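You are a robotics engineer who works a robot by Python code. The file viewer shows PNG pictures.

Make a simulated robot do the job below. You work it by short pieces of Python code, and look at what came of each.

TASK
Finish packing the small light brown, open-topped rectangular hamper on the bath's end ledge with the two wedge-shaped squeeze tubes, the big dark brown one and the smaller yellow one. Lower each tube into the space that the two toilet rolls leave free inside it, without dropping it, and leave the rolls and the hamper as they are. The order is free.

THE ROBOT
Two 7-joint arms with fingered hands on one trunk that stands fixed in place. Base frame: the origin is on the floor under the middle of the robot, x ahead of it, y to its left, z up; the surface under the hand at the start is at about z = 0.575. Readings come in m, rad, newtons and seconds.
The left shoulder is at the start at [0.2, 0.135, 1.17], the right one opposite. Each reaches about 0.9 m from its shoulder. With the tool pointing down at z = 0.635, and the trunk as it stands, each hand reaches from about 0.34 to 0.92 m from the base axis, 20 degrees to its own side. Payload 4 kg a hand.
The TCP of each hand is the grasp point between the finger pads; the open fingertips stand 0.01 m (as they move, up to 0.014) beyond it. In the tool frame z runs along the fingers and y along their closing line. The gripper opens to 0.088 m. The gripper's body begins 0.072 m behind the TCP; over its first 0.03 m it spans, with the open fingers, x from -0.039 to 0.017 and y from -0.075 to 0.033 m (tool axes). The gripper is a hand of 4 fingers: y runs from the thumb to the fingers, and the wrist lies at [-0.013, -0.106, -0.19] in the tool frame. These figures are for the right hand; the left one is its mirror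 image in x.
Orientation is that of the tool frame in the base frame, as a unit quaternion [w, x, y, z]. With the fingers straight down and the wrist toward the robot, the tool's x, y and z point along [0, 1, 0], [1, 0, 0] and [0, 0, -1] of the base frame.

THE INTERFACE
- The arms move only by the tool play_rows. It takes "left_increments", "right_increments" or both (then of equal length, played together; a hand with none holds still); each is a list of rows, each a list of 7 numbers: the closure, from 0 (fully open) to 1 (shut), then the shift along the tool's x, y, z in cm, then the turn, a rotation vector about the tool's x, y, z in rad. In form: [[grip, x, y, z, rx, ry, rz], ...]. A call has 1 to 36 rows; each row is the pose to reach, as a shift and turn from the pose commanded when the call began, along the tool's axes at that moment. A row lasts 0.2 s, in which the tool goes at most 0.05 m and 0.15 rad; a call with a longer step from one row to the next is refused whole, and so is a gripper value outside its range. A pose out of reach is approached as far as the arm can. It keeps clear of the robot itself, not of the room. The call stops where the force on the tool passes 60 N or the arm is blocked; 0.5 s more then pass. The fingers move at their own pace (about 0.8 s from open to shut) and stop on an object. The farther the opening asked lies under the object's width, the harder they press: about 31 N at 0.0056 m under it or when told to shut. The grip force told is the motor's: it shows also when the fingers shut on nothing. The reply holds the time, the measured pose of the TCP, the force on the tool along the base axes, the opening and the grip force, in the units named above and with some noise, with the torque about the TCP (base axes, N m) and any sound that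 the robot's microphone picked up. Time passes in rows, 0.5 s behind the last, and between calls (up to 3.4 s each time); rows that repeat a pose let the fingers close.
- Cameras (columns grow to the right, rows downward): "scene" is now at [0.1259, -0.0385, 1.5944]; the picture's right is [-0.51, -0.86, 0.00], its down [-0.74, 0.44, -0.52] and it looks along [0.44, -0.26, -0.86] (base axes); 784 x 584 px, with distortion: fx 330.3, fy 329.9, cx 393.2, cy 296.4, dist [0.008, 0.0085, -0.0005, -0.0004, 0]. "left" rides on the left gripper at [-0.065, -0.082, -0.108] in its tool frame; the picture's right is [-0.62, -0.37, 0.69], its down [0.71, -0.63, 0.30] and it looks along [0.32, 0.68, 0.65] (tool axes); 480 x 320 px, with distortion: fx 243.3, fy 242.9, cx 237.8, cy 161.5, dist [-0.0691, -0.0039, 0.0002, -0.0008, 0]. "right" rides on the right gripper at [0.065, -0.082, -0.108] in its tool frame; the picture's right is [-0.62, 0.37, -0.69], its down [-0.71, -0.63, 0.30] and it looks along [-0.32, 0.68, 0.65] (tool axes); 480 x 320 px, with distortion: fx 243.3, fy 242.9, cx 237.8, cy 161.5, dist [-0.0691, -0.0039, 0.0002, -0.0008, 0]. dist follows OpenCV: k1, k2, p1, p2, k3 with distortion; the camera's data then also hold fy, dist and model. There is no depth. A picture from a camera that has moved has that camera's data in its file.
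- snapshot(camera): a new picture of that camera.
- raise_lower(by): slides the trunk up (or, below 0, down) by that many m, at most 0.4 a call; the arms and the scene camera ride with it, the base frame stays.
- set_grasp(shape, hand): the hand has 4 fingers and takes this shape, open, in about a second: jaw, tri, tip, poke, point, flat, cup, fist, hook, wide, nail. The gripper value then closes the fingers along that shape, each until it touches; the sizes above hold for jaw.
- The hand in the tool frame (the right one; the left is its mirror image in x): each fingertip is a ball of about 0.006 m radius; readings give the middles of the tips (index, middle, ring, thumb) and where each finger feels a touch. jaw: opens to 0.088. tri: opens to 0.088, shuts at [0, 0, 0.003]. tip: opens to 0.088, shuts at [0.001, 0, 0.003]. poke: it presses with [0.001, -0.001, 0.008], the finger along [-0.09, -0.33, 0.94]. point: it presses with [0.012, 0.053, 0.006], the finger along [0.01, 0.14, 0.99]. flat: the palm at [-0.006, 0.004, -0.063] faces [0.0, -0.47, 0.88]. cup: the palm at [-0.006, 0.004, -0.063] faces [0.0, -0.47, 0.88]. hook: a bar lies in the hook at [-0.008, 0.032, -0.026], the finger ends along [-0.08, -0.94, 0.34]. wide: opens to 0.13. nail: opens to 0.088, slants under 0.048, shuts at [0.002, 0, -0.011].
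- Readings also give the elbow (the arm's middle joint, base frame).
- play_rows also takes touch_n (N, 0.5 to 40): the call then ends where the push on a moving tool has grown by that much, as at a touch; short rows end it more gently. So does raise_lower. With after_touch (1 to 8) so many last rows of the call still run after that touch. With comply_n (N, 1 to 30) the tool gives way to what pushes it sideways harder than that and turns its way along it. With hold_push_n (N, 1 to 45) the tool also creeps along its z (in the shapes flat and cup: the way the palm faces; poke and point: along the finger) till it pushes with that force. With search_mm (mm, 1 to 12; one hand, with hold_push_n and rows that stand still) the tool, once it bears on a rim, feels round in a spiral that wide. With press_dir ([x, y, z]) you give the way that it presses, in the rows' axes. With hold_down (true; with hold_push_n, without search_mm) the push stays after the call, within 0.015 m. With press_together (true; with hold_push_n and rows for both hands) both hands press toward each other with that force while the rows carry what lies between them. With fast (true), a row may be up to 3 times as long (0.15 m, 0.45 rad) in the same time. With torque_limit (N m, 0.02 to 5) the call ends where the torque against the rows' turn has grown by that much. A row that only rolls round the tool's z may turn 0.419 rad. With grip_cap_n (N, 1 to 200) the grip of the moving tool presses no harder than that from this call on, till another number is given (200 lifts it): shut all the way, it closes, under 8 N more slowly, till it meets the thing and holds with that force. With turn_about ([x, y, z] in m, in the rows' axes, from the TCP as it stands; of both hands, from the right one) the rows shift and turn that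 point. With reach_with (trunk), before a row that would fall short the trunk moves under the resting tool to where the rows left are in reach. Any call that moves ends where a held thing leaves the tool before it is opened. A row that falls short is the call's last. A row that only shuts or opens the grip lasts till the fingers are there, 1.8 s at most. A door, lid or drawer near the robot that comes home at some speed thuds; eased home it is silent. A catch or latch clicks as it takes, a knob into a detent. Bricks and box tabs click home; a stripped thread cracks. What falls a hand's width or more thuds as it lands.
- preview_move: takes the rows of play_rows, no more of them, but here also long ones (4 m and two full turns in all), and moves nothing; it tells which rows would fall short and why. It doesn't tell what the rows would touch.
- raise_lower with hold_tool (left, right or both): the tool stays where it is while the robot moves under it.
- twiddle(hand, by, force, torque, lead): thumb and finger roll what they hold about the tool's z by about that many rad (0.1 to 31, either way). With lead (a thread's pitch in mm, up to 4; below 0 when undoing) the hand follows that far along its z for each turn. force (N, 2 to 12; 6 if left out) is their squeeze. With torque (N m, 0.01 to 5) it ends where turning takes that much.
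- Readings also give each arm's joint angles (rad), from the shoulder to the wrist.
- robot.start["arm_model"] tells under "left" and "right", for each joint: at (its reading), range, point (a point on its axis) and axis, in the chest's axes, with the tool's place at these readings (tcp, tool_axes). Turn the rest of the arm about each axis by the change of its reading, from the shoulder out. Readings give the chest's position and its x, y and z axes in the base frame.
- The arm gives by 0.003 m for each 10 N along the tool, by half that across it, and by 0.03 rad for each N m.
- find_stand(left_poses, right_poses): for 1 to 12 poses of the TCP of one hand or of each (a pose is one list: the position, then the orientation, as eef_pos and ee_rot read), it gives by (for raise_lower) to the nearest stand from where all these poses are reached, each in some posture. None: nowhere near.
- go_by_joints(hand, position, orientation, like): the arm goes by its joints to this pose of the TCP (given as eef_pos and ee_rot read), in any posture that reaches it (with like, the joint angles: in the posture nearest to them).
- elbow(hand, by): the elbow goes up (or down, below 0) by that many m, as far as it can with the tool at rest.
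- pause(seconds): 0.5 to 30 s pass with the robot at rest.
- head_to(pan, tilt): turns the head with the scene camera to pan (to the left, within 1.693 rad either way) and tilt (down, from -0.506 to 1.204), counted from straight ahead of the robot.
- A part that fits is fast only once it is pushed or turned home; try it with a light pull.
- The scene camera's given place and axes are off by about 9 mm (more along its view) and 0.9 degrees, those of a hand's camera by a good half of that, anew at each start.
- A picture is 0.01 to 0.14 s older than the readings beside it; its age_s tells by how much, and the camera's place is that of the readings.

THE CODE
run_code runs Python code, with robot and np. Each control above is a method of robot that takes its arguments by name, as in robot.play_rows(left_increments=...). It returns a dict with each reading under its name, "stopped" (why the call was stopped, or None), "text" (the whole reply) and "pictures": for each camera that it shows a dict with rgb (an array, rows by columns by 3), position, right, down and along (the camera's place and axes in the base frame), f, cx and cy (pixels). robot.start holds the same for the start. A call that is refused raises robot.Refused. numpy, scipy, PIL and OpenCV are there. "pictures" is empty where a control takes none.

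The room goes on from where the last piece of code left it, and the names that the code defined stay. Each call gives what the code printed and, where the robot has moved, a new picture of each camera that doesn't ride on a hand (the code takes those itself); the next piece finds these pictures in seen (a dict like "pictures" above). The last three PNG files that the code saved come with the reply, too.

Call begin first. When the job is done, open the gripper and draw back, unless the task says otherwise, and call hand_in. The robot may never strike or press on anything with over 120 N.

Request:
begin()

```text
The code runs in /workdir/runs/start0.
t: 0.0
left_eef_pos: [0.6588, -0.0392, 1.1446]
left_ee_rot: [-0.001, 0.707, 0.707, 0.0]
left_contact_force: [0.4, 0.4, -0.6]
left_moment: [0.0, -0.01, 0.01]
left_grip_width: 0.0875
left_grasp_force: 0.0
left_shape: jaw
left_fingertips: [[-0.0049, 0.0489, 0.0021], [0.0094, 0.0496, 0.0028], [0.0228, 0.0499, -0.0008], [-0.0001, -0.0496, 0.0015]]
left_joint angles: [-0.518, 0.23, -0.103, 2.04, -0.71, 0.354, 1.035]
left_elbow: [0.3032, 0.0849, 1.5138]
right_eef_pos: [0.3523, -0.4277, 1.0384]
right_ee_rot: [-0.001, 0.707, 0.707, -0.001]
right_contact_force: [0.4, 0.2, -0.1]
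right_moment: [0.02, -0.02, -0.02]
right_grip_width: 0.0875
right_grasp_force: 0.0
right_shape: jaw
right_fingertips: [[0.0044, 0.0485, 0.0021], [-0.0086, 0.05, 0.0029], [-0.0236, 0.0496, 0.0], [-0.0001, -0.05, 0.0012]]
right_joint angles: [1.367, 0.293, -0.068, 2.416, 1.178, 0.723, -2.459]
right_elbow: [0.2266, -0.2729, 1.5056]
trunk travel left (down, up): [-0.625, 0.145]
chest position: [0.2014, 0.0002, 1.171]
chest axes: [[1.0, 0.0, -0.0011], [0.0, 1.0, 0.0004], [0.0011, -0.0004, 1.0]]
head pan, tilt: [-0.534, 1.028]
at 0 s; pictures: scene
```

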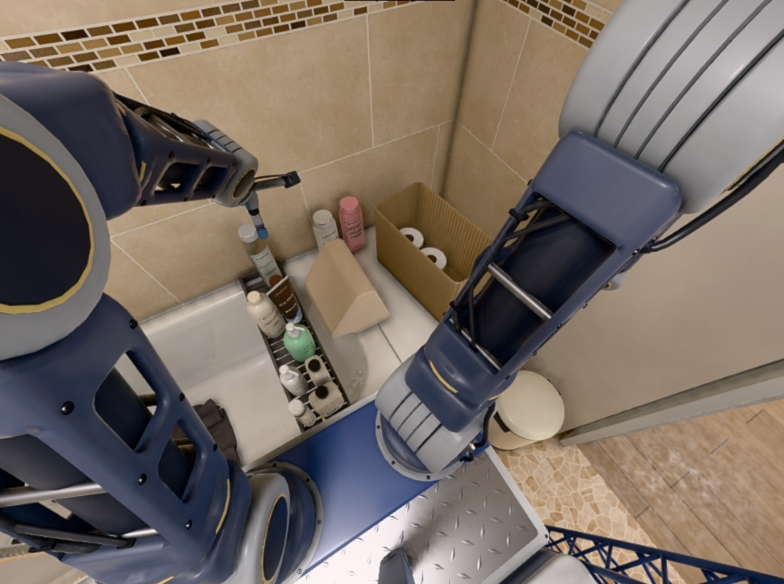

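```python
from PIL import Image
import cv2, json
print(robot.start.keys())
print(robot.start['arm_model'])
p=robot.start['pictures']['scene']
print({k:v for k,v in p.items() if k!='rgb'})
im=Image.fromarray(p['rgb']).crop((220,160,520,440)).resize((1200,1120),Image.LANCZOS); im.save('a.png')
for c in ['left','right']:
    r=robot.snapshot(camera=c)
    q=r['pictures'][c]
    print({k:v for k,v in q.items() if k!='rgb'})
    Image.fromarray(q['rgb']).resize((960,640),Image.LANCZOS).save(c+'.png')
```

```text
dict_keys(['stopped', 'text', 't', 'left_eef_pos', 'left_ee_rot', 'left_contact_force', 'left_moment', 'left_grip_width', 'left_grasp_force', 'left_shape', 'left_fingertips', 'left_joint angles', 'left_elbow', 'right_eef_pos', 'right_ee_rot', 'right_contact_force', 'right_moment', 'right_grip_width', 'right_grasp_force', 'right_shape', 'right_fingertips', 'right_joint angles', 'right_elbow', 'trunk travel left (down, up)', 'chest position', 'chest axes', 'head pan, tilt', 'pictures', 'arm_model'])
{'left': {'at': [-0.51889, 0.23003, -0.10263, 2.03977, -0.71105, 0.35395, 1.03481], 'range': [[-2.16421, 2.16421], [-1.46608, 2.05949], [-2.56563, 2.56563], [0.03491, 2.56563], [-2.86234, 2.86234], [-2.00713, 2.00713], [-3.00197, 3.00197]], 'point': [[-0.0012, 0.1354, -0.1495], [-0.0013, 0.1355, 0.0005], [0.02, 0.1233, 0.1058], [0.1027, 0.0804, 0.3431], [0.1964, 0.0396, 0.3059], [0.35, -0.0252, 0.1664], [0.3922, -0.0252, 0.1106]], 'axis': [[-0.0011, 0.0004, 1.0], [0.4959, 0.8684, 0.0002], [-0.197, 0.1127, -0.9739], [0.4066, 0.9133, 0.0235], [-0.7068, 0.2982, 0.6415], [0.6859, 0.5109, 0.5182], [-0.6029, 0.0002, 0.7978]], 'slides': [False, False, False, False, False, False, False], 'tcp': [0.4562, -0.0378, -0.0232], 'tool_axes': [[0.0, 1.0, -0.0002], [1.0, 0.0, 0.0014], [0.0014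, -0.0002, -1.0]]}, 'right': {'at': [1.36607, 0.29374, -0.06772, 2.41623, 1.1781, 0.72326, -2.45969], 'range': [[-2.16421, 2.16421], [-1.46608, 2.05949], [-2.56563, 2.56563], [0.03491, 2.56563], [-2.86234, 2.86234], [-2.00713, 2.00713], [-3.00197, 3.00197]], 'point': [[-0.0012, -0.1346, -0.1494], [-0.0013, -0.1345, 0.0006], [0.0049, -0.1652, 0.1041], [0.0243, -0.2717, 0.3349], [0.0335, -0.3476, 0.2576], [0.0426, -0.4384, 0.0603], [0.0848, -0.4384, 0.0045]], 'axis': [[0.0011, -0.0004, -1.0], [0.9791, 0.2034, 0.001], [0.0578, -0.2832, 0.9573], [0.9901, 0.1394, -0.0185], [0.0418, -0.4175, -0.9077], [0.503, -0.7762, 0.3802], [0.6027, -0.0003, -0.798]], 'slides': [False, False, False, False, False, False, False], 'tcp': [0.1487, -0.4259, -0.1294], 'tool_axes': [[0.0, 1.0, -0.0004], [1.0, 0.0, 0.0011], [0.0011, -0.0004, -1.0]]}}
{'position': array([ 0.1259, -0.0385,  1.5944]), 'right': array([-5.087e-01, -8.610e-01,  2.000e-04]), 'down': array([-0.738 ,  0.4359, -0.5151]), 'along': array([ 0.4434, -0.2622, -0.8571]), 'f': 330.3, 'cx': 393.2, 'cy': 296.4, 'fy': 329.9, 'dist': array([ 0.008 ,  0.0085, -0.0005, -0.0004,  0.    ]), 'model': 'radial', 'age_s': 0.123}
{'position': array([ 0.5761, -0.1019,  1.2539]), 'right': array([-0.3697, -0.6186, -0.6933]), 'down': array([-0.6291,  0.7157, -0.3032]), 'along': array([ 0.6838,  0.324 , -0.6538]), 'f': 243.3, 'cx': 237.8, 'cy': 161.5, 'fy': 242.9, 'dist': array([-0.0691, -0.0039,  0.0002, -0.0008,  0.    ]), 'model': 'radial', 'age_s': 0.107}
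{'position': array([ 0.2695, -0.3611,  1.1464]), 'right': array([ 0.3693, -0.6195,  0.6927]), 'down': array([-0.6307, -0.7145, -0.3028]), 'along': array([ 0.6826, -0.3251, -0.6546]), 'f': 243.3, 'cx': 237.8, 'cy': 161.5, 'fy': 242.9, 'dist': array([-0.0691, -0.0039,  0.0002, -0.0008,  0.    ]), 'model': 'radial', 'age_s': 0.109}
at 0 s; pictures: a.png, left.png, right.png
```

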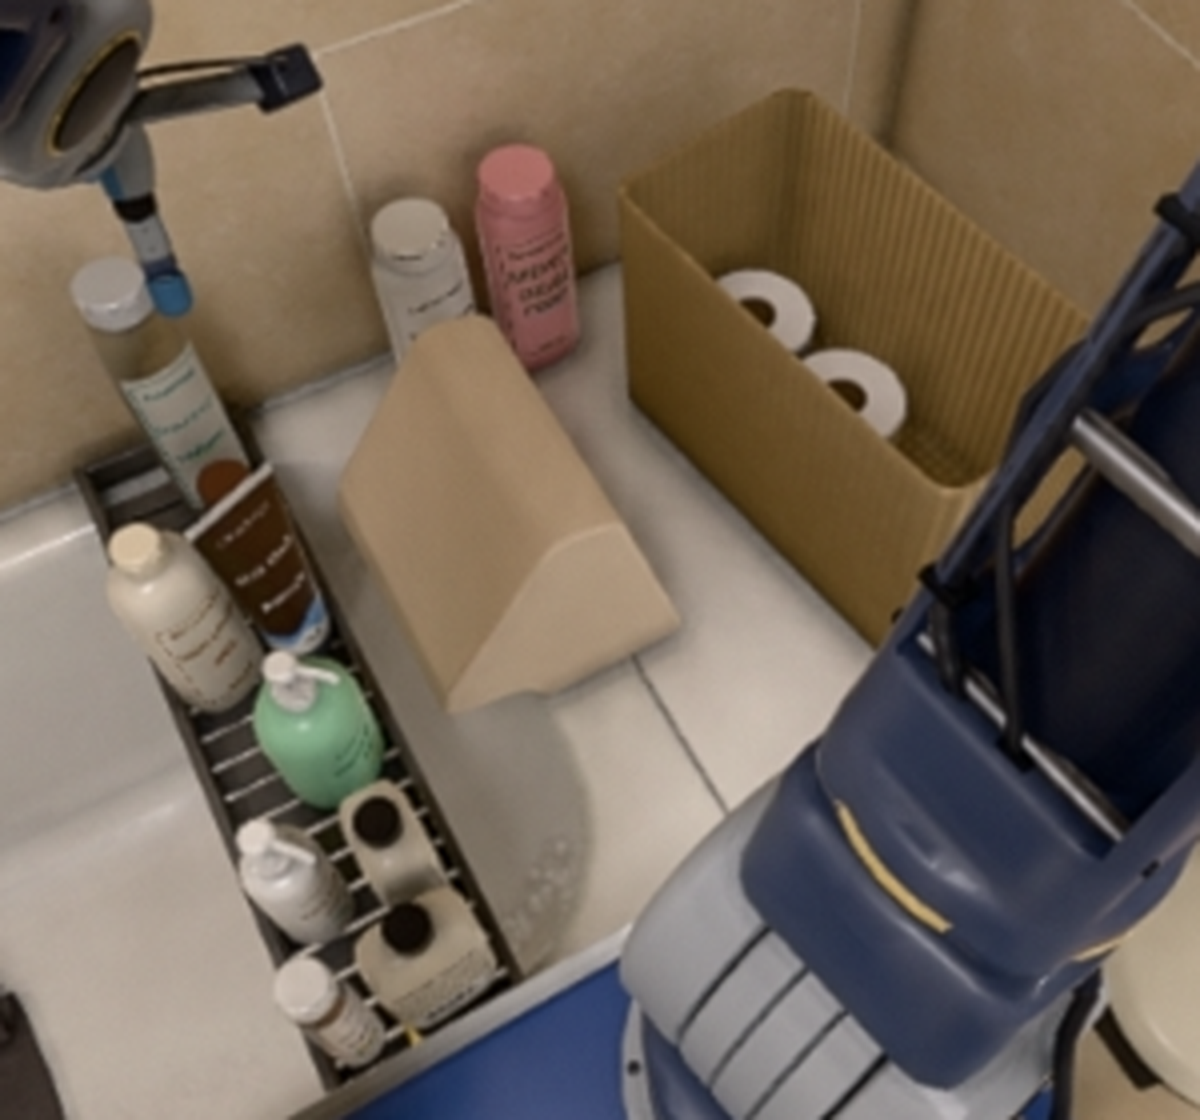

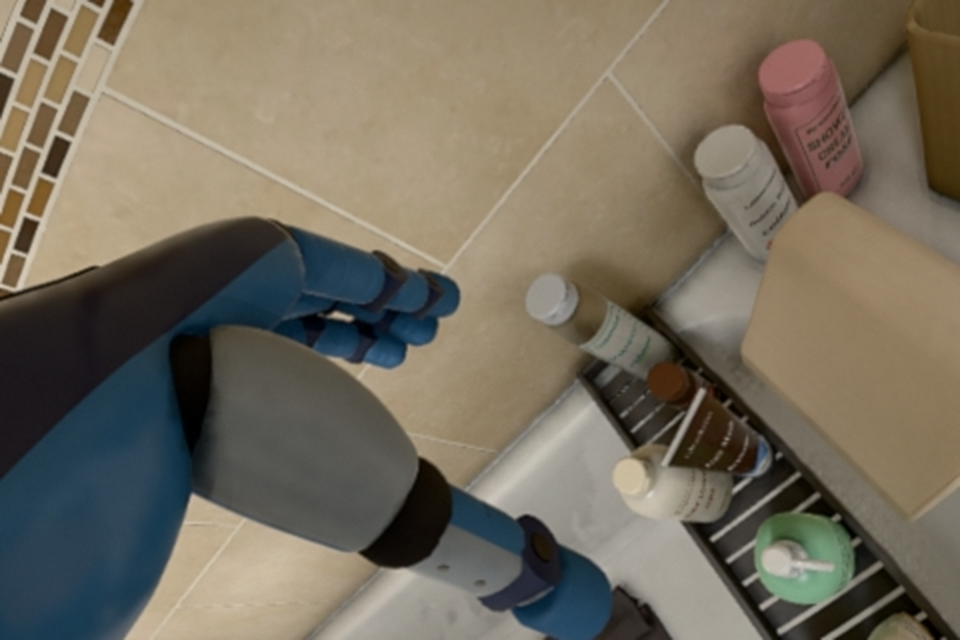

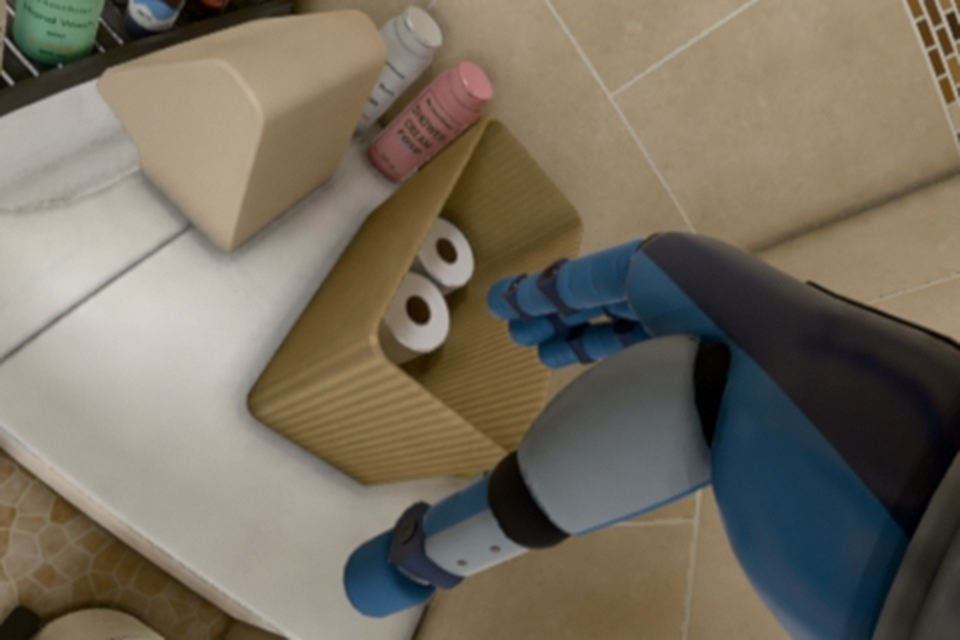

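```python
from scipy.spatial.transform import Rotation as Rot
np.set_printoptions(precision=4,suppress=True)
def Kd(p):
    K=np.array([[p['f'],0,p['cx']],[0,p.get('fy',p['f']),p['cy']],[0,0,1.]]); return K,np.array(p['dist'],float)
def Rc(p):
    R=np.array([p['right'],p['down'],p['along']],float).T
    u,s,vt=np.linalg.svd(R); return u@vt
def ray(p,uv):
    K,d=Kd(p); x=cv2.undistortPoints(np.array([[uv]],float),K,d)[0,0]
    v=Rc(p)@np.array([x[0],x[1],1.]); return np.array(p['position'],float),v/np.linalg.norm(v)
def onz(p,uv,z):
    o,v=ray(p,uv); return o+v*(z-o[2])/v[2]
def proj(p,P):
    K,d=Kd(p); P=np.atleast_2d(np.array(P,float)); X=(P-np.array(p['position']))@Rc(p)
    return cv2.projectPoints(X,np.zeros(3),np.zeros(3),K,d)[0][:,0]
def tri(obs):
    A=np.zeros((3,3));b=np.zeros(3)
    for p,uv in obs:
        o,v=ray(p,uv); M=np.eye(3)-np.outer(v,v); A+=M;b+=M@o
    X=np.linalg.solve(A,b)
    return X,[ (proj(p,X)[0]-np.array(uv)).round(1).tolist() for p,uv in obs]
PIC={}
def snap(c,name):
    r=robot.snapshot(camera=c); PIC[name]=r['pictures'][c]; return PIC[name]
def show(p,fn,box=None,s=2,grid=False):
    im=Image.fromarray(p['rgb'])
    if box is None: box=(0,0)+im.size
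    im=im.crop(box); im=im.resize((int(im.size[0]*s),int(im.size[1]*s)),Image.LANCZOS); im.save(fn)
PIC['s0']=robot.start['pictures']['scene']
snap('left','l0');snap('right','r0')
r=robot.head_to(pan=0.0,tilt=1.2)
print(r['text'])
p=snap('scene','s1'); print({k:v for k,v in p.items() if k!='rgb'})
show(p,'a.png',(250,130,600,420),3.5)
```

```text
t: 1.4
left_eef_pos: [0.6585, -0.039, 1.1445]
left_ee_rot: [-0.002, 0.707, 0.707, 0.0]
left_contact_force: [0.7, 0.4, 0.1]
left_moment: [0.0, 0.0, 0.01]
left_grip_width: 0.0875
left_grasp_force: 0.1
left_shape: jaw
left_fingertips: [[-0.0049, 0.0489, 0.0021], [0.0094, 0.0496, 0.0028], [0.0228, 0.0499, -0.0008], [-0.0001, -0.0496, 0.0015]]
left_joint angles: [-0.518, 0.23, -0.101, 2.04, -0.709, 0.354, 1.033]
left_elbow: [0.3032, 0.0849, 1.5138]
right_eef_pos: [0.3526, -0.4276, 1.0386]
right_ee_rot: [-0.001, 0.707, 0.707, -0.001]
right_contact_force: [0.9, -0.3, 0.4]
right_moment: [0.0, 0.03, -0.04]
right_grip_width: 0.0875
right_grasp_force: 0.0
right_shape: jaw
right_fingertips: [[0.0044, 0.0485, 0.0021], [-0.0086, 0.05, 0.0029], [-0.0236, 0.0496, 0.0], [-0.0001, -0.05, 0.0012]]
right_joint angles: [1.365, 0.293, -0.068, 2.416, 1.176, 0.723, -2.456]
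right_elbow: [0.2266, -0.2729, 1.5056]
trunk travel left (down, up): [-0.625, 0.145]
chest position: [0.2014, 0.0002, 1.171]
chest axes: [[1.0, 0.0, -0.0011], [0.0, 1.0, 0.0004], [0.0011, -0.0004, 1.0]]
head pan, tilt: [0.0, 1.199]
{'position': array([ 0.1224, -0.0007,  1.5829]), 'right': array([-0.0007, -1.    , -0.0004]), 'down': array([-0.9322,  0.0008, -0.362 ]), 'along': array([ 0.362 ,  0.0001, -0.9322]), 'f': 330.3, 'cx': 393.2, 'cy': 296.4, 'fy': 329.9, 'dist': array([ 0.008 ,  0.0085, -0.0005, -0.0004,  0.    ]), 'model': 'radial', 'age_s': 0.116}
at 1 s; pictures: scene, a.png
```

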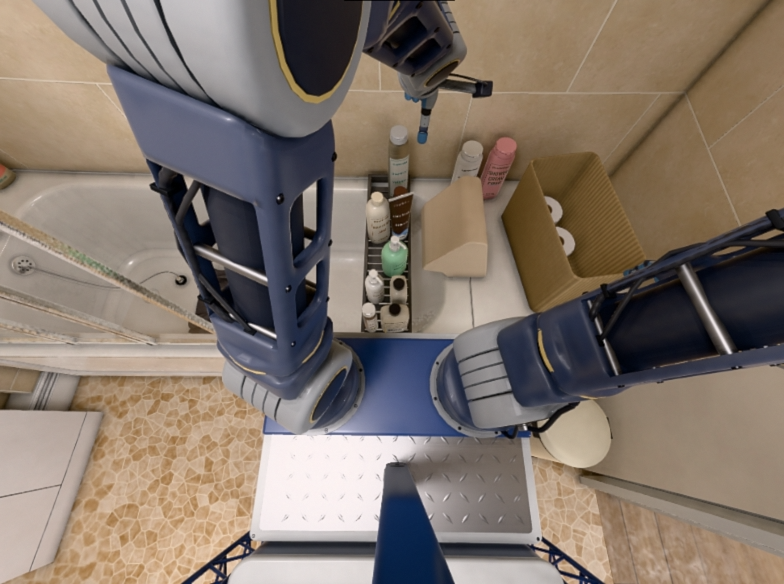

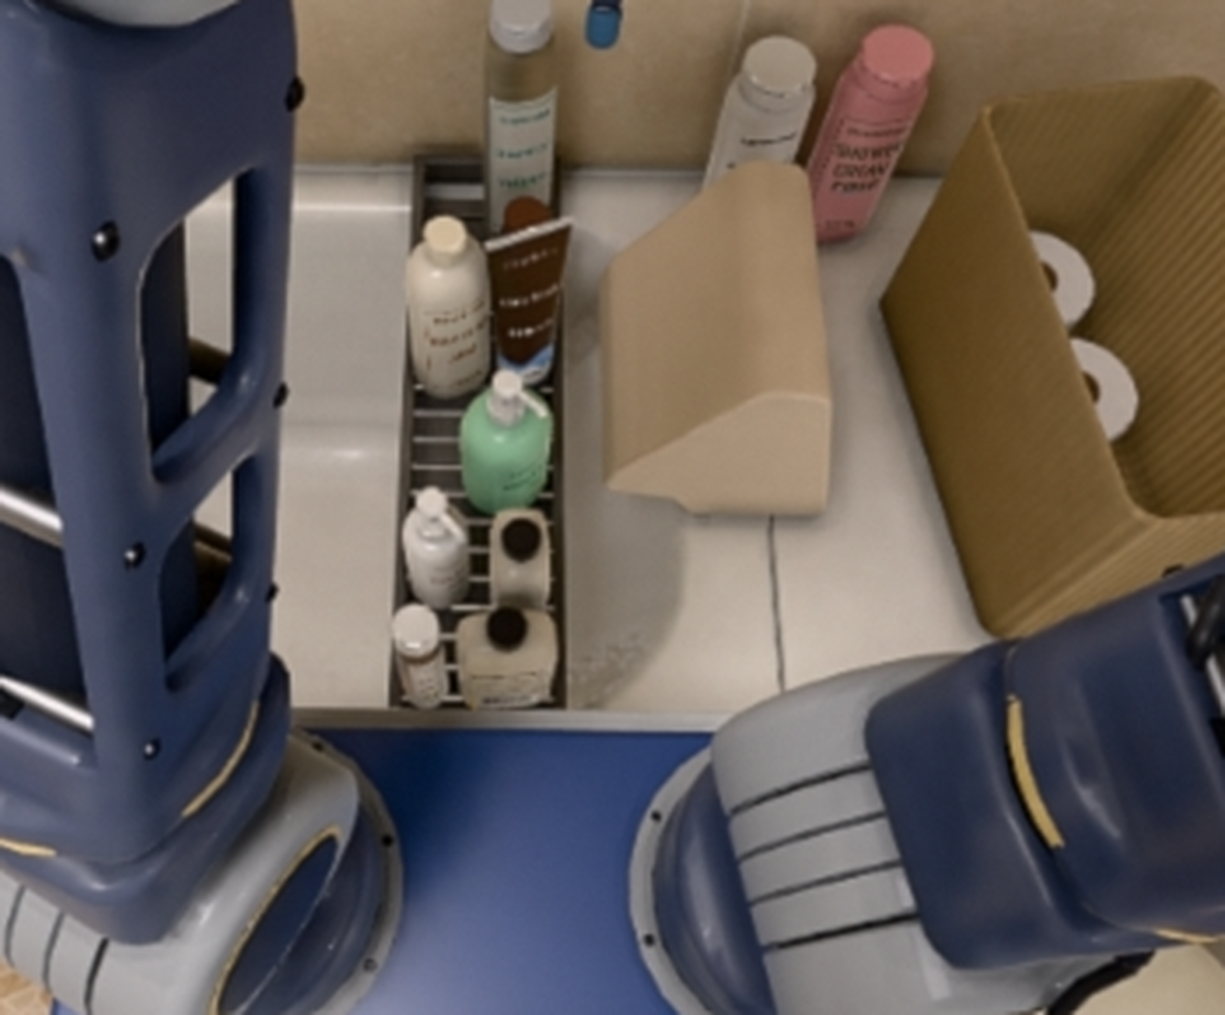

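```python
def c0(x,y): return (220+x/4-0.375,160+y/4-0.375)
def c1(x,y): return (250+x/3.5-.36,130+y/3.5-.36)
def h(x,y): return (x/2-.25,y/2-.25)
s0,s1,l0,r0=[PIC[k] for k in['s0','s1','l0','r0']]
print('pink cap',tri([(s0,c0(516,170)),(s1,c1(897,54)),(l0,h(793,68)),(r0,h(476,80))]))
print('brown tube top L',tri([(s0,c0(188,532)),(s1,c1(486,246)),(l0,h(665,464))]))
print('brown tube top R',tri([(s0,c0(270,467)),(s1,c1(573,221)),(l0,h(702,391))]))
print('cream cap',tri([(s0,c0(135,546)),(s1,c1(445,235)),(l0,h(630,476))]))
print('green pump',tri([(s0,c0(281,666)),(s1,c1(507,382)),(l0,h(778,558))]))
print('clear cap',tri([(s0,c0(108,287)),(l0,h(548,298))]))
print('ham far left top',tri([(s0,c0(622,188)),(s1,c1(985,108)),(r0,h(487,118))]))
print('ham near left top',tri([(s0,c0(950,488)),(s1,c1(1140,515)),(r0,h(376,345))]))
print('ham far right top',tri([(s0,c0(795,90)),(s1,c1(1205,80)),(r0,h(582,222))]))
print('ham near left bot',tri([(s1,c1(995,635)),(r0,h(250,402))]))
print('ham far left bot',tri([(s0,c0(630,397)),(s1,c1(882,303)),(r0,h(368,215))]))
print('roll1',tri([(s0,c0(755,314)),(r0,h(446,251))]))
print('roll2',tri([(s0,c0(846,396)),(r0,h(419,313))]))
for n,uv in dict(capA=(520,538),capB=(507,627),wh=(416,627),pump=(432,502)).items(): print(n,onz(s1,c1(*uv),0.7))
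print(onz(s1,c1(500,712),0.6))
```

```text
pink cap (array([ 0.9198, -0.3353,  0.8178]), [[-0.3, -0.8], [-2.1, -3.0], [5.5, -0.9], [-1.3, 1.1]])
brown tube top L (array([0.727 , 0.0192, 0.8033]), [[-0.0, -0.1], [-2.3, -1.8], [4.8, -0.2]])
brown tube top R (array([ 0.7594, -0.051 ,  0.7927]), [[-0.1, -0.4], [-3.0, -1.5], [5.6, -1.0]])
cream cap (array([0.739 , 0.0543, 0.801 ]), [[-0.0, -0.9], [-2.7, -1.6], [5.2, 0.3]])
green pump (array([0.6211, 0.0026, 0.7614]), [[0.3, -0.5], [-2.5, -0.8], [4.1, -0.5]])
clear cap (array([ 0.9153, -0.0038,  0.8673]), [[-1.7, -1.2], [2.6, 0.6]])
ham far left top (array([ 0.8081, -0.3804,  0.8626]), [[0.9, 0.5], [-1.1, -0.5], [0.6, -0.0]])
ham near left top (array([ 0.4528, -0.4305,  0.8758]), [[1.5, -1.3], [0.7, -2.7], [-7.2, 1.1]])
ham far right top (array([ 0.8254, -0.5516,  0.873 ]), [[1.5, -0.2], [-0.9, -0.8], [-0.8, -0.4]])
ham near left bot (array([ 0.4587, -0.4335,  0.6279]), [[0.8, -4.3], [-5.6, 4.1]])
ham far left bot (array([ 0.8077, -0.3779,  0.6053]), [[1.5, -0.2], [-0.9, -1.1], [-1.0, -0.0]])
roll1 (array([ 0.7567, -0.4746,  0.721 ]), [[0.6, -1.1], [-1.6, -0.2]])
roll2 (array([ 0.6439, -0.4938,  0.7217]), [[0.7, -1.7], [-2.5, -0.1]])
capA [ 0.506  -0.0152  0.7   ]
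capB [ 0.4277 -0.0042  0.7   ]
wh [0.4277 0.0692 0.7   ]
pump [0.5392 0.0587 0.7   ]
[0.3836 0.0016 0.6   ]
at 1 s; pictures: none, as the robot has not moved
```

```python
ST={'r':robot.start}
def upd(r):
    if 'left_eef_pos' in r: ST['r']=r
    return r
def q2R(q): return Rot.from_quat([q[1],q[2],q[3],q[0]]).as_matrix()
def R2q(R):
    q=Rot.from_matrix(R).as_quat(); return [q[3],q[0],q[1],q[2]]
def pose(hd):
    r=ST['r']; return np.array(r[hd+'_eef_pos'],float),q2R(r[hd+'_ee_rot'])
R0=np.array([[0,1,0],[1,0,0],[0,0,-1.]]).T
def Rz(a): return Rot.from_euler('z',a,degrees=True).as_matrix()
def ori(yaw,tx=0,ty=0):
    # yaw of tool y from base x; tx, ty: turns about tool x, y (deg)
    return Rz(yaw)@R0@Rot.from_euler('x',tx,degrees=True).as_matrix()@Rot.from_euler('y',ty,degrees=True).as_matrix()
GR={'left':0.,'right':0.}
def mkrows(hd,P,R=None,g=None,step=0.03,rstep=0.1,nmin=1):
    p,R1=pose(hd)
    if R is None: R=R1
    if g is None: g=GR[hd]
    d=R1.T@(np.array(P,float)-p); rv=Rot.from_matrix(R1.T@R).as_rotvec()
    n=max(nmin,int(np.ceil(np.linalg.norm(d)/step)),int(np.ceil(np.linalg.norm(rv)/rstep)))
    return [[g]+list(d*100*k/n)+list(rv*k/n) for k in range(1,n+1)]
def brief(r,hd):
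    print('t',r['t'],'stop:',r['stopped'],'| pos',r[hd+'_eef_pos'],'q',r[hd+'_ee_rot'],'F',r[hd+'_contact_force'],'M',r[hd+'_moment'],'w',r[hd+'_grip_width'],'gf',r[hd+'_grasp_force'],'elb',r[hd+'_elbow'],'j',r[hd+'_joint angles'])
    known=set(robot.start.keys())
    for l in r['text'].split('\n'):
        if l.split(':')[0] not in known: print('   >>',l)
def move(hd,P,R=None,g=None,step=0.03,rstep=0.1,nmin=1,**kw):
    rows=mkrows(hd,P,R,g,step,rstep,nmin)
    assert len(rows)<=36,len(rows)
    if g is not None: GR[hd]=g
    r=upd(robot.play_rows(**{hd+'_increments':rows},**kw)); brief(r,hd); return r
def prev(hd,P,R=None):
    rows=mkrows(hd,P,R,step=0.05,rstep=0.15)
    r=robot.preview_move(**{hd+'_increments':rows}); print(r['text']); return r
POSE={}
def snap(c,name):
    r=robot.snapshot(camera=c); upd(r); PIC[name]=r['pictures'][c]; PIC[name]['cam']=c
    if c!='scene': POSE[name]=pose(c)
    return PIC[name]
for k,c in dict(s0='scene',s1='scene',l0='left',r0='right').items(): PIC[k]['cam']=c
upd(r)
prev('left',[0.48,0.10,1.0],ori(-90))
prev('right',[0.56,-0.45,1.05],ori(0,25))
print(ori(0,25))
```

```text
every row is in reach
left fingertips at the last pose, as now bent (base frame): [[0.474, 0.051, 0.998], [0.488, 0.05, 0.997], [0.502, 0.05, 1.001], [0.479, 0.15, 0.999]]
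every row is in reach
right fingertips at the last pose, as now bent (base frame): [[0.601, -0.444, 1.029], [0.601, -0.458, 1.028], [0.603, -0.472, 1.031], [0.511, -0.449, 1.072]]
[[ 0.      0.9063 -0.4226]
 [ 1.      0.      0.    ]
 [ 0.     -0.4226 -0.9063]]
at 1 s; pictures: scene
```

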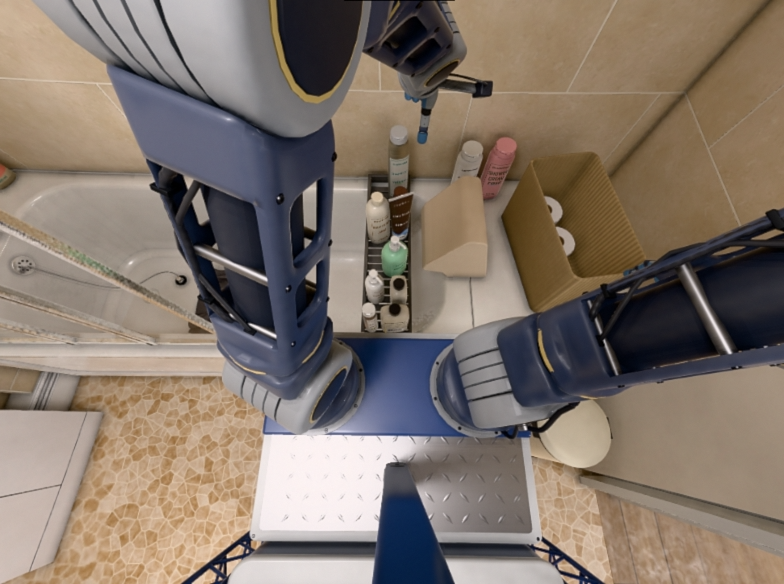

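```python
print(onz(s1,(215,330),0.58))
move('left',[0.56,0.04,1.07],ori(-45))
p=snap('left','l1'); show(p,'a.png')
move('left',[0.48,0.10,1.0],ori(-90))
p=snap('left','l2'); show(p,'b.png')
```

```text
[0.3995 0.556  0.58  ]
t 4.1 stop: None | pos [0.5588, 0.041, 1.0702] q [0.002, 0.924, 0.383, 0.001] F [-0.3, -0.9, -0.7] M [0.01, -0.01, -0.01] w 0.0875 gf 0.0 elb [0.3118, 0.2669, 1.4879] j [1.072, 0.456, 1.283, 2.44, -0.569, 0.049, -0.161]
   >> left joints allow a turn about the tool's z of: [3.665, -0.349]
t 6.0 stop: stopped in row 8 (left hand): the arm was blocked; the commanded pose is now the measured one | pos [0.5022, 0.084, 1.0217] q [0.001, 0.995, 0.104, 0.003] F [0.0, 0.3, -0.2] M [0.0, 0.0, 0.0] w 0.0875 gf 0.1 elb [0.3206, 0.4132, 1.3682] j [1.281, 0.972, 1.412, 2.461, -0.817, 0.44, -0.674]
   >> left joints allow a turn about the tool's z of: [3.316, -0.175]
   >> the left forearm leant on something, up to 16 N
   >> stops so far: 1
   >> stopped in row 8 (left hand): the arm was blocked; the commanded pose is now the measured one
at 6 s; pictures: scene, a.png, b.png
```

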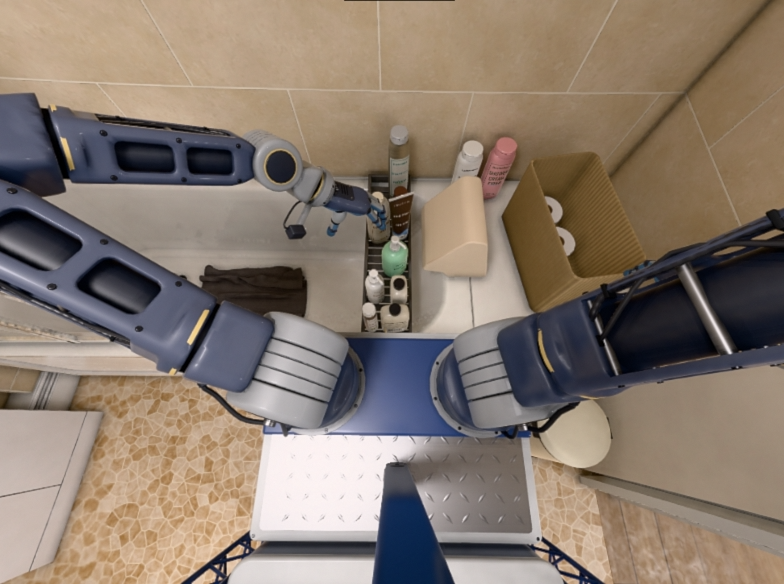

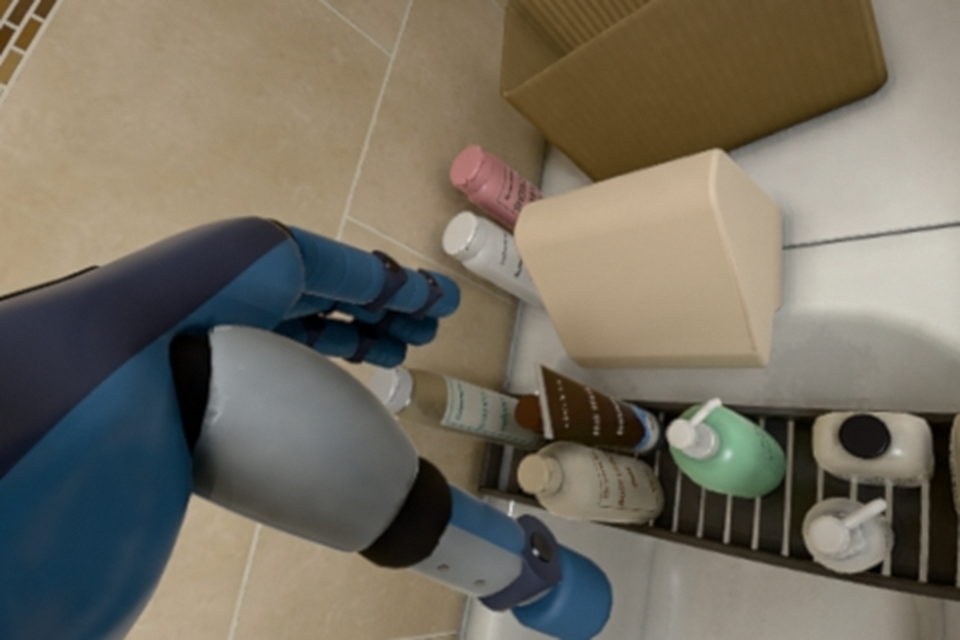

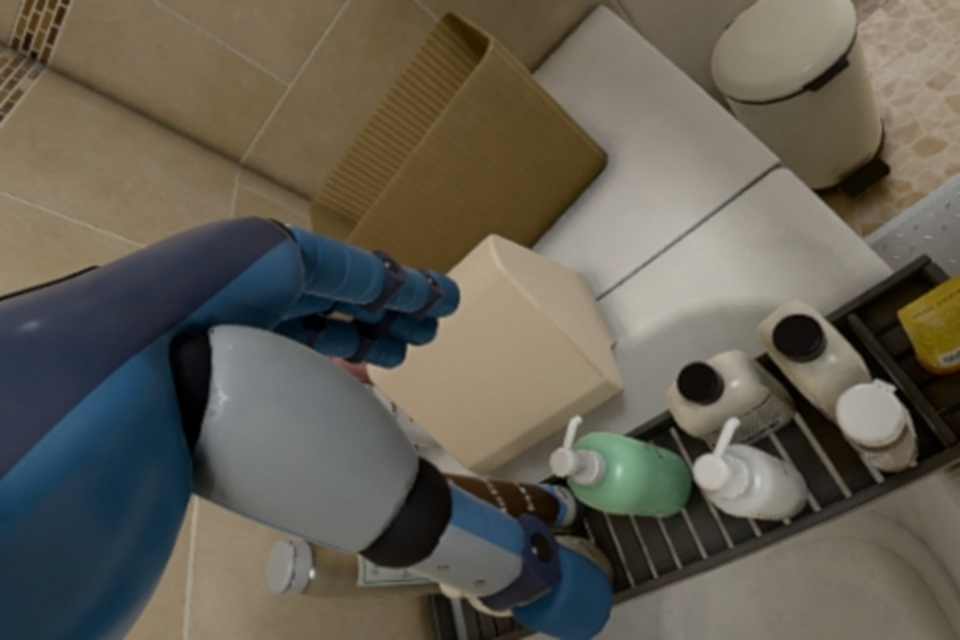

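```python
move('left',[0.56,0.04,1.07],ori(-45),step=0.015,rstep=0.08)
r=upd(robot.head_to(pan=0.7,tilt=0.7))
p=snap('scene','s2'); show(p,'a.png',s=1.5)
```

```text
t 8.1 stop: None | pos [0.5613, 0.0409, 1.0689] q [0.0, 0.924, 0.383, 0.001] F [-0.4, -0.4, -0.2] M [-0.01, 0.01, 0.0] w 0.0875 gf 0.0 elb [0.3133, 0.2644, 1.4877] j [1.052, 0.459, 1.264, 2.436, -0.572, 0.045, -0.159]
   >> left joints allow a turn about the tool's z of: [3.665, -0.349]
   >> stops so far: 1
at 10 s; pictures: scene, a.png
```

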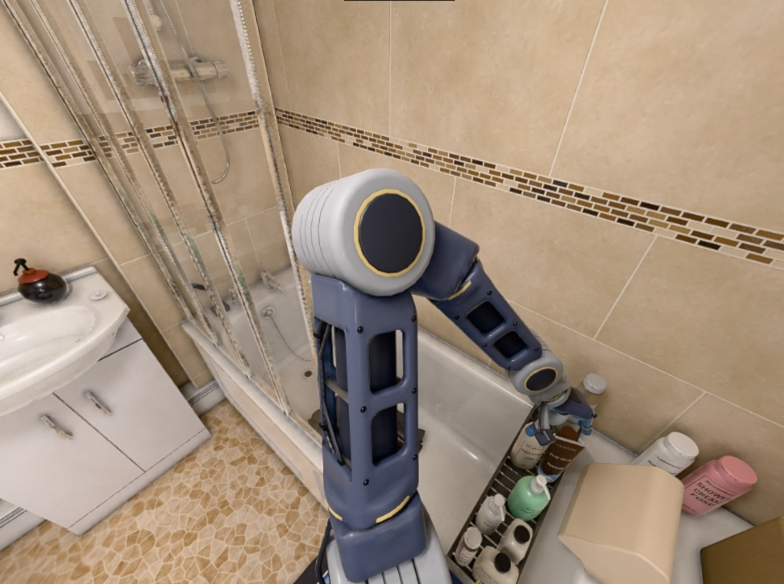

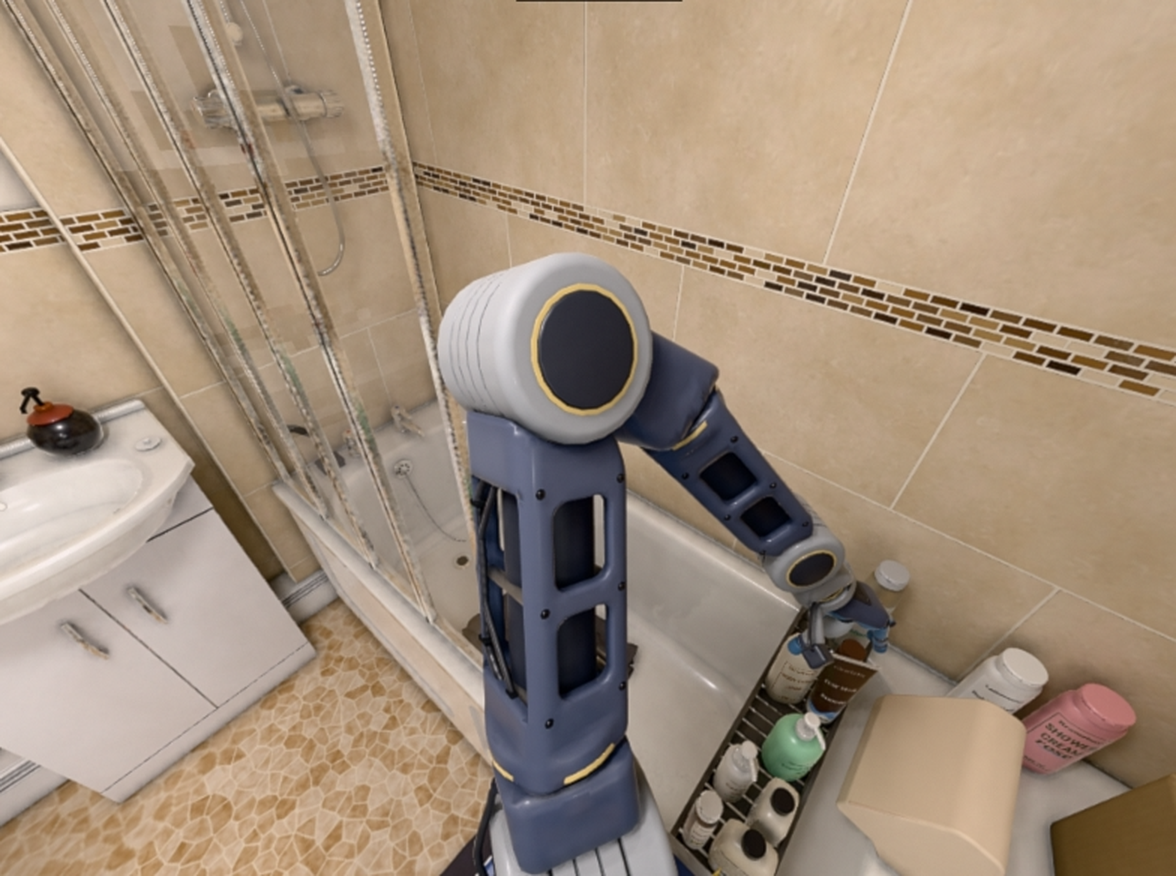

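```python
r=upd(robot.head_to(pan=-1.1,tilt=0.5))
p=snap('scene','s3'); show(p,'a.png',s=1.3)
r=upd(robot.head_to(pan=-0.4,tilt=0.3))
p=snap('scene','s4'); show(p,'b.png',s=1.3)
r=upd(robot.head_to(pan=-0.4,tilt=1.1))
p=snap('scene','s5')
print(r['text'])
```

```text
t: 14.7
left_eef_pos: [0.5614, 0.0406, 1.069]
left_ee_rot: [0.0, 0.924, 0.383, 0.0]
left_contact_force: [0.1, 0.6, -0.6]
left_moment: [0.0, -0.01, -0.03]
left_grip_width: 0.0875
left_grasp_force: 0.1
left_shape: jaw
left_fingertips: [[-0.0049, 0.0489, 0.0021], [0.0094, 0.0496, 0.0028], [0.0228, 0.0499, -0.0008], [-0.0001, -0.0496, 0.0015]]
left_joint angles: [1.051, 0.459, 1.264, 2.435, -0.572, 0.047, -0.159]
left_elbow: [0.3133, 0.2644, 1.4877]
right_eef_pos: [0.3517, -0.426, 1.0393]
right_ee_rot: [-0.001, 0.707, 0.707, -0.001]
right_contact_force: [0.1, 0.0, 0.5]
right_moment: [0.04, 0.01, 0.0]
right_grip_width: 0.0875
right_grasp_force: 0.0
right_shape: jaw
right_fingertips: [[0.0044, 0.0485, 0.0021], [-0.0086, 0.05, 0.0029], [-0.0236, 0.0496, 0.0], [-0.0001, -0.05, 0.0012]]
right_joint angles: [1.365, 0.293, -0.068, 2.416, 1.176, 0.723, -2.456]
right_elbow: [0.2266, -0.2729, 1.5056]
trunk travel left (down, up): [-0.625, 0.145]
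chest position: [0.2014, 0.0005, 1.171]
chest axes: [[1.0, 0.0, -0.0011], [0.0, 1.0, 0.0002], [0.0011, -0.0002, 1.0]]
head pan, tilt: [-0.401, 1.098]
stops so far: 1
at 15 s; pictures: scene, a.png, b.png
```

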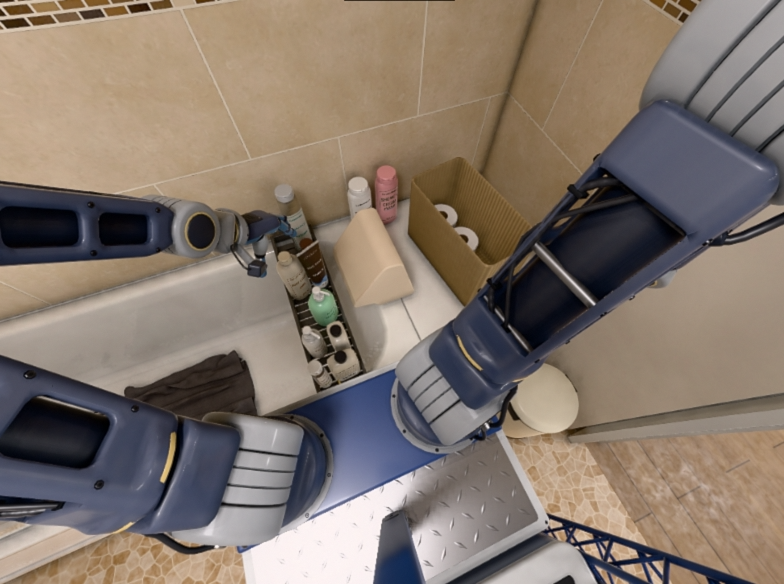

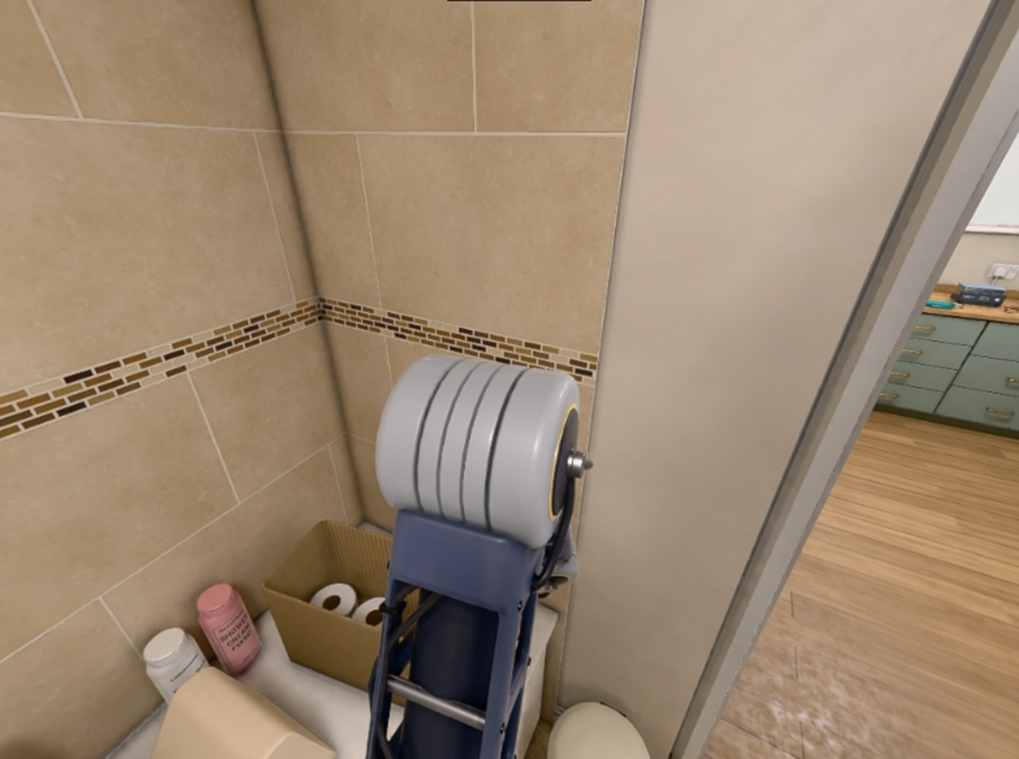

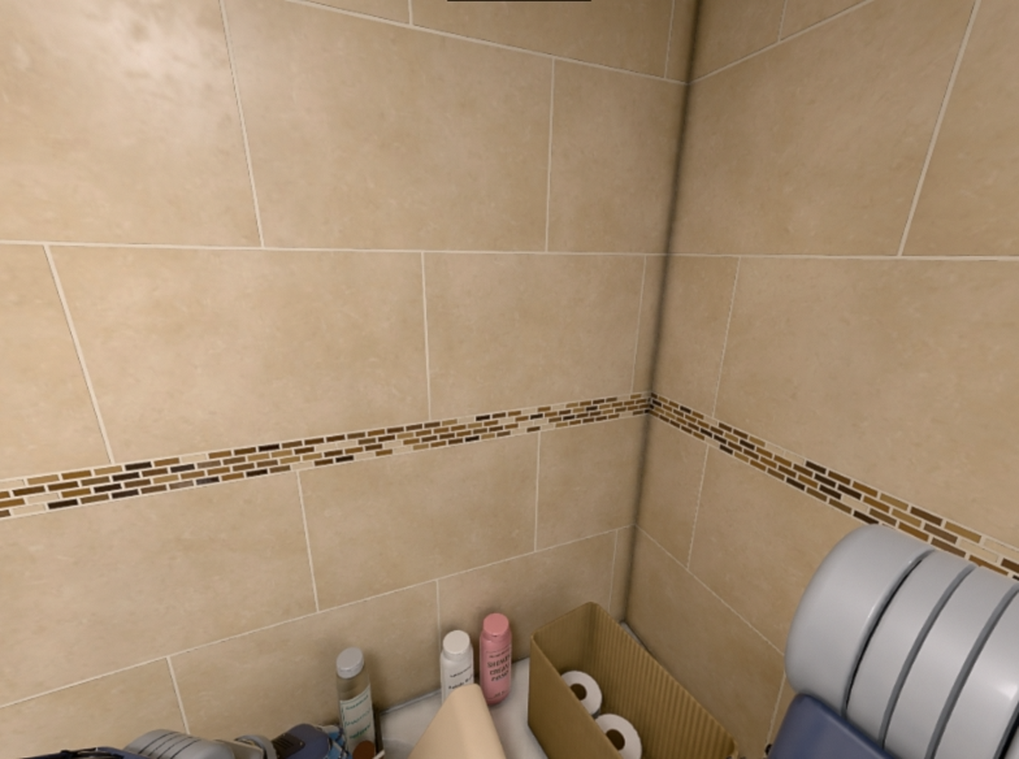

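```python
print('corner',onz(PIC['s4'],(625/1.3,623/1.3),0.6),onz(PIC['s3'],(362/1.3,524/1.3),0.6), onz(PIC['s3'],(557/1.3,614/1.3),0.6))
AM=robot.start['arm_model']
def fk(hd,q,chest=None):
    m=AM[hd]; T=np.eye(4); pts=[]; axs=[]
    if chest is None: chest=np.array(ST['r']['chest position'])
    C=np.array(robot.start['chest axes']).T
    for i in range(7):
        a=np.array(m['axis'][i]);a=a/np.linalg.norm(a);p=np.array(m['point'][i])
        pts.append(C@(T[:3,:3]@p+T[:3,3])+chest); axs.append(C@T[:3,:3]@a)
        R=Rot.from_rotvec(a*(q[i]-m['at'][i])).as_matrix(); Ti=np.eye(4);Ti[:3,:3]=R;Ti[:3,3]=p-R@p
        T=T@Ti
    P=C@(T[:3,:3]@np.array(m['tcp'])+T[:3,3])+chest; R=C@T[:3,:3]@np.array(m['tool_axes']).T
    return P,R,np.array(pts),np.array(axs)
for hd in ['left','right']:
    P,R,pts,axs=fk(hd,ST['r'][hd+'_joint angles']); print(P,pose(hd)[0]); print(R); print(pts); print(ST['r'][hd+'_elbow'])
    print('wrist pts in tool',(pts[5:]-P)@R, axs[6]@R)
l2=PIC['l2']
for z in [0.6,0.65,0.7,0.72,0.75]: print(z,onz(l2,h(897,313),z),onz(l2,h(935,365),z))
```

```text
corner [ 0.9668 -0.7554  0.6   ] [ 0.9778 -0.7544  0.6   ] [ 0.3148 -0.7549  0.6   ]
[0.5596 0.0413 1.0721] [0.5614 0.0406 1.069 ]
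[[ 0.708   0.7062  0.0015]
 [ 0.7062 -0.708  -0.0009]
 [ 0.0004  0.0017 -1.    ]]
[[0.2    0.136  1.0216]
 [0.2    0.136  1.1716]
 [0.2238 0.1776 1.2685]
 [0.3149 0.2658 1.4896]
 [0.394  0.2226 1.4288]
 [0.4934 0.1253 1.2617]
 [0.5232 0.0955 1.2059]]
[0.3133, 0.2644, 1.4877]
wrist pts in tool [[ 0.0125 -0.1059 -0.1898]
 [ 0.0126 -0.0638 -0.1339]] [ 0.     -0.6018 -0.7987]
[ 0.35   -0.4252  1.0414] [ 0.3517 -0.426   1.0393]
[[ 0.0003  1.     -0.001 ]
 [ 1.     -0.0003  0.001 ]
 [ 0.001  -0.001  -1.    ]]
[[ 0.2    -0.134   1.0215]
 [ 0.2001 -0.134   1.1715]
 [ 0.2064 -0.1647  1.2751]
 [ 0.2262 -0.2711  1.5059]
 [ 0.2353 -0.347   1.4286]
 [ 0.2443 -0.4379  1.2313]
 [ 0.2864 -0.4378  1.1755]]
[0.2266, -0.2729, 1.5056]
wrist pts in tool [[-0.0126 -0.1059 -0.1898]
 [-0.0126 -0.0638 -0.134 ]] [0.     0.6018 0.7986]
0.6 [ 0.3453 -0.0158  0.6   ] [0.35   0.0395 0.6   ]
0.65 [0.3524 0.0001 0.65  ] [0.3566 0.0501 0.65  ]
0.7 [0.3595 0.0159 0.7   ] [0.3633 0.0608 0.7   ]
0.72 [0.3623 0.0223 0.72  ] [0.366 0.065 0.72 ]
0.75 [0.3666 0.0318 0.75  ] [0.37   0.0714 0.75  ]
at 15 s; pictures: none, as the robot has not moved
```

```python
r=upd(robot.raise_lower(by=0.13)); brief(r,'right'); brief(r,'left')
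move('right',[0.45,-0.45,1.14],ori(0,12))
p=snap('right','r1'); show(p,'a.png')
move('right',[0.54,-0.53,1.10],ori(0,25))
p=snap('right','r2'); show(p,'b.png')
```

```text
t 16.9 stop: None | pos [0.3496, -0.4258, 1.1698] q [-0.001, 0.707, 0.707, -0.001] F [-0.6, 0.2, 0.2] M [-0.01, 0.02, -0.05] w 0.0875 gf 0.0 elb [0.2268, -0.2698, 1.6345] j [1.363, 0.291, -0.07, 2.416, 1.176, 0.723, -2.456]
   >> stops so far: 1
t 16.9 stop: None | pos [0.5607, 0.0409, 1.2001] q [0.0, 0.924, 0.383, 0.0] F [0.0, -0.2, -0.6] M [0.04, 0.02, -0.01] w 0.0875 gf 0.0 elb [0.3178, 0.2651, 1.618] j [1.051, 0.461, 1.264, 2.435, -0.609, 0.049, -0.122]
   >> stops so far: 1
t 18.8 stop: None | pos [0.4511, -0.451, 1.1402] q [-0.073, 0.703, 0.703, -0.073] F [-0.2, -0.5, 0.5] M [0.01, -0.02, 0.01] w 0.0875 gf 0.1 elb [0.2974, -0.2955, 1.6091] j [1.012, 0.445, -0.051, 2.189, 0.99, 0.485, -1.943]
   >> right joints allow a turn about the tool's z of: [0.349, -3.142]
   >> stops so far: 1
t 20.3 stop: None | pos [0.5404, -0.5298, 1.0994] q [-0.152, 0.689, 0.691, -0.155] F [-0.3, -0.1, -0.1] M [0.0, -0.01, 0.03] w 0.0875 gf 0.1 elb [0.4105, -0.3216, 1.5224] j [0.686, 0.799, -0.311, 1.637, 0.627, 0.689, -1.375]
   >> right joints allow a turn about the tool's z of: [3.316, -1.745]
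   >> stops so far: 1
at 20 s; pictures: scene, a.png, b.png
```

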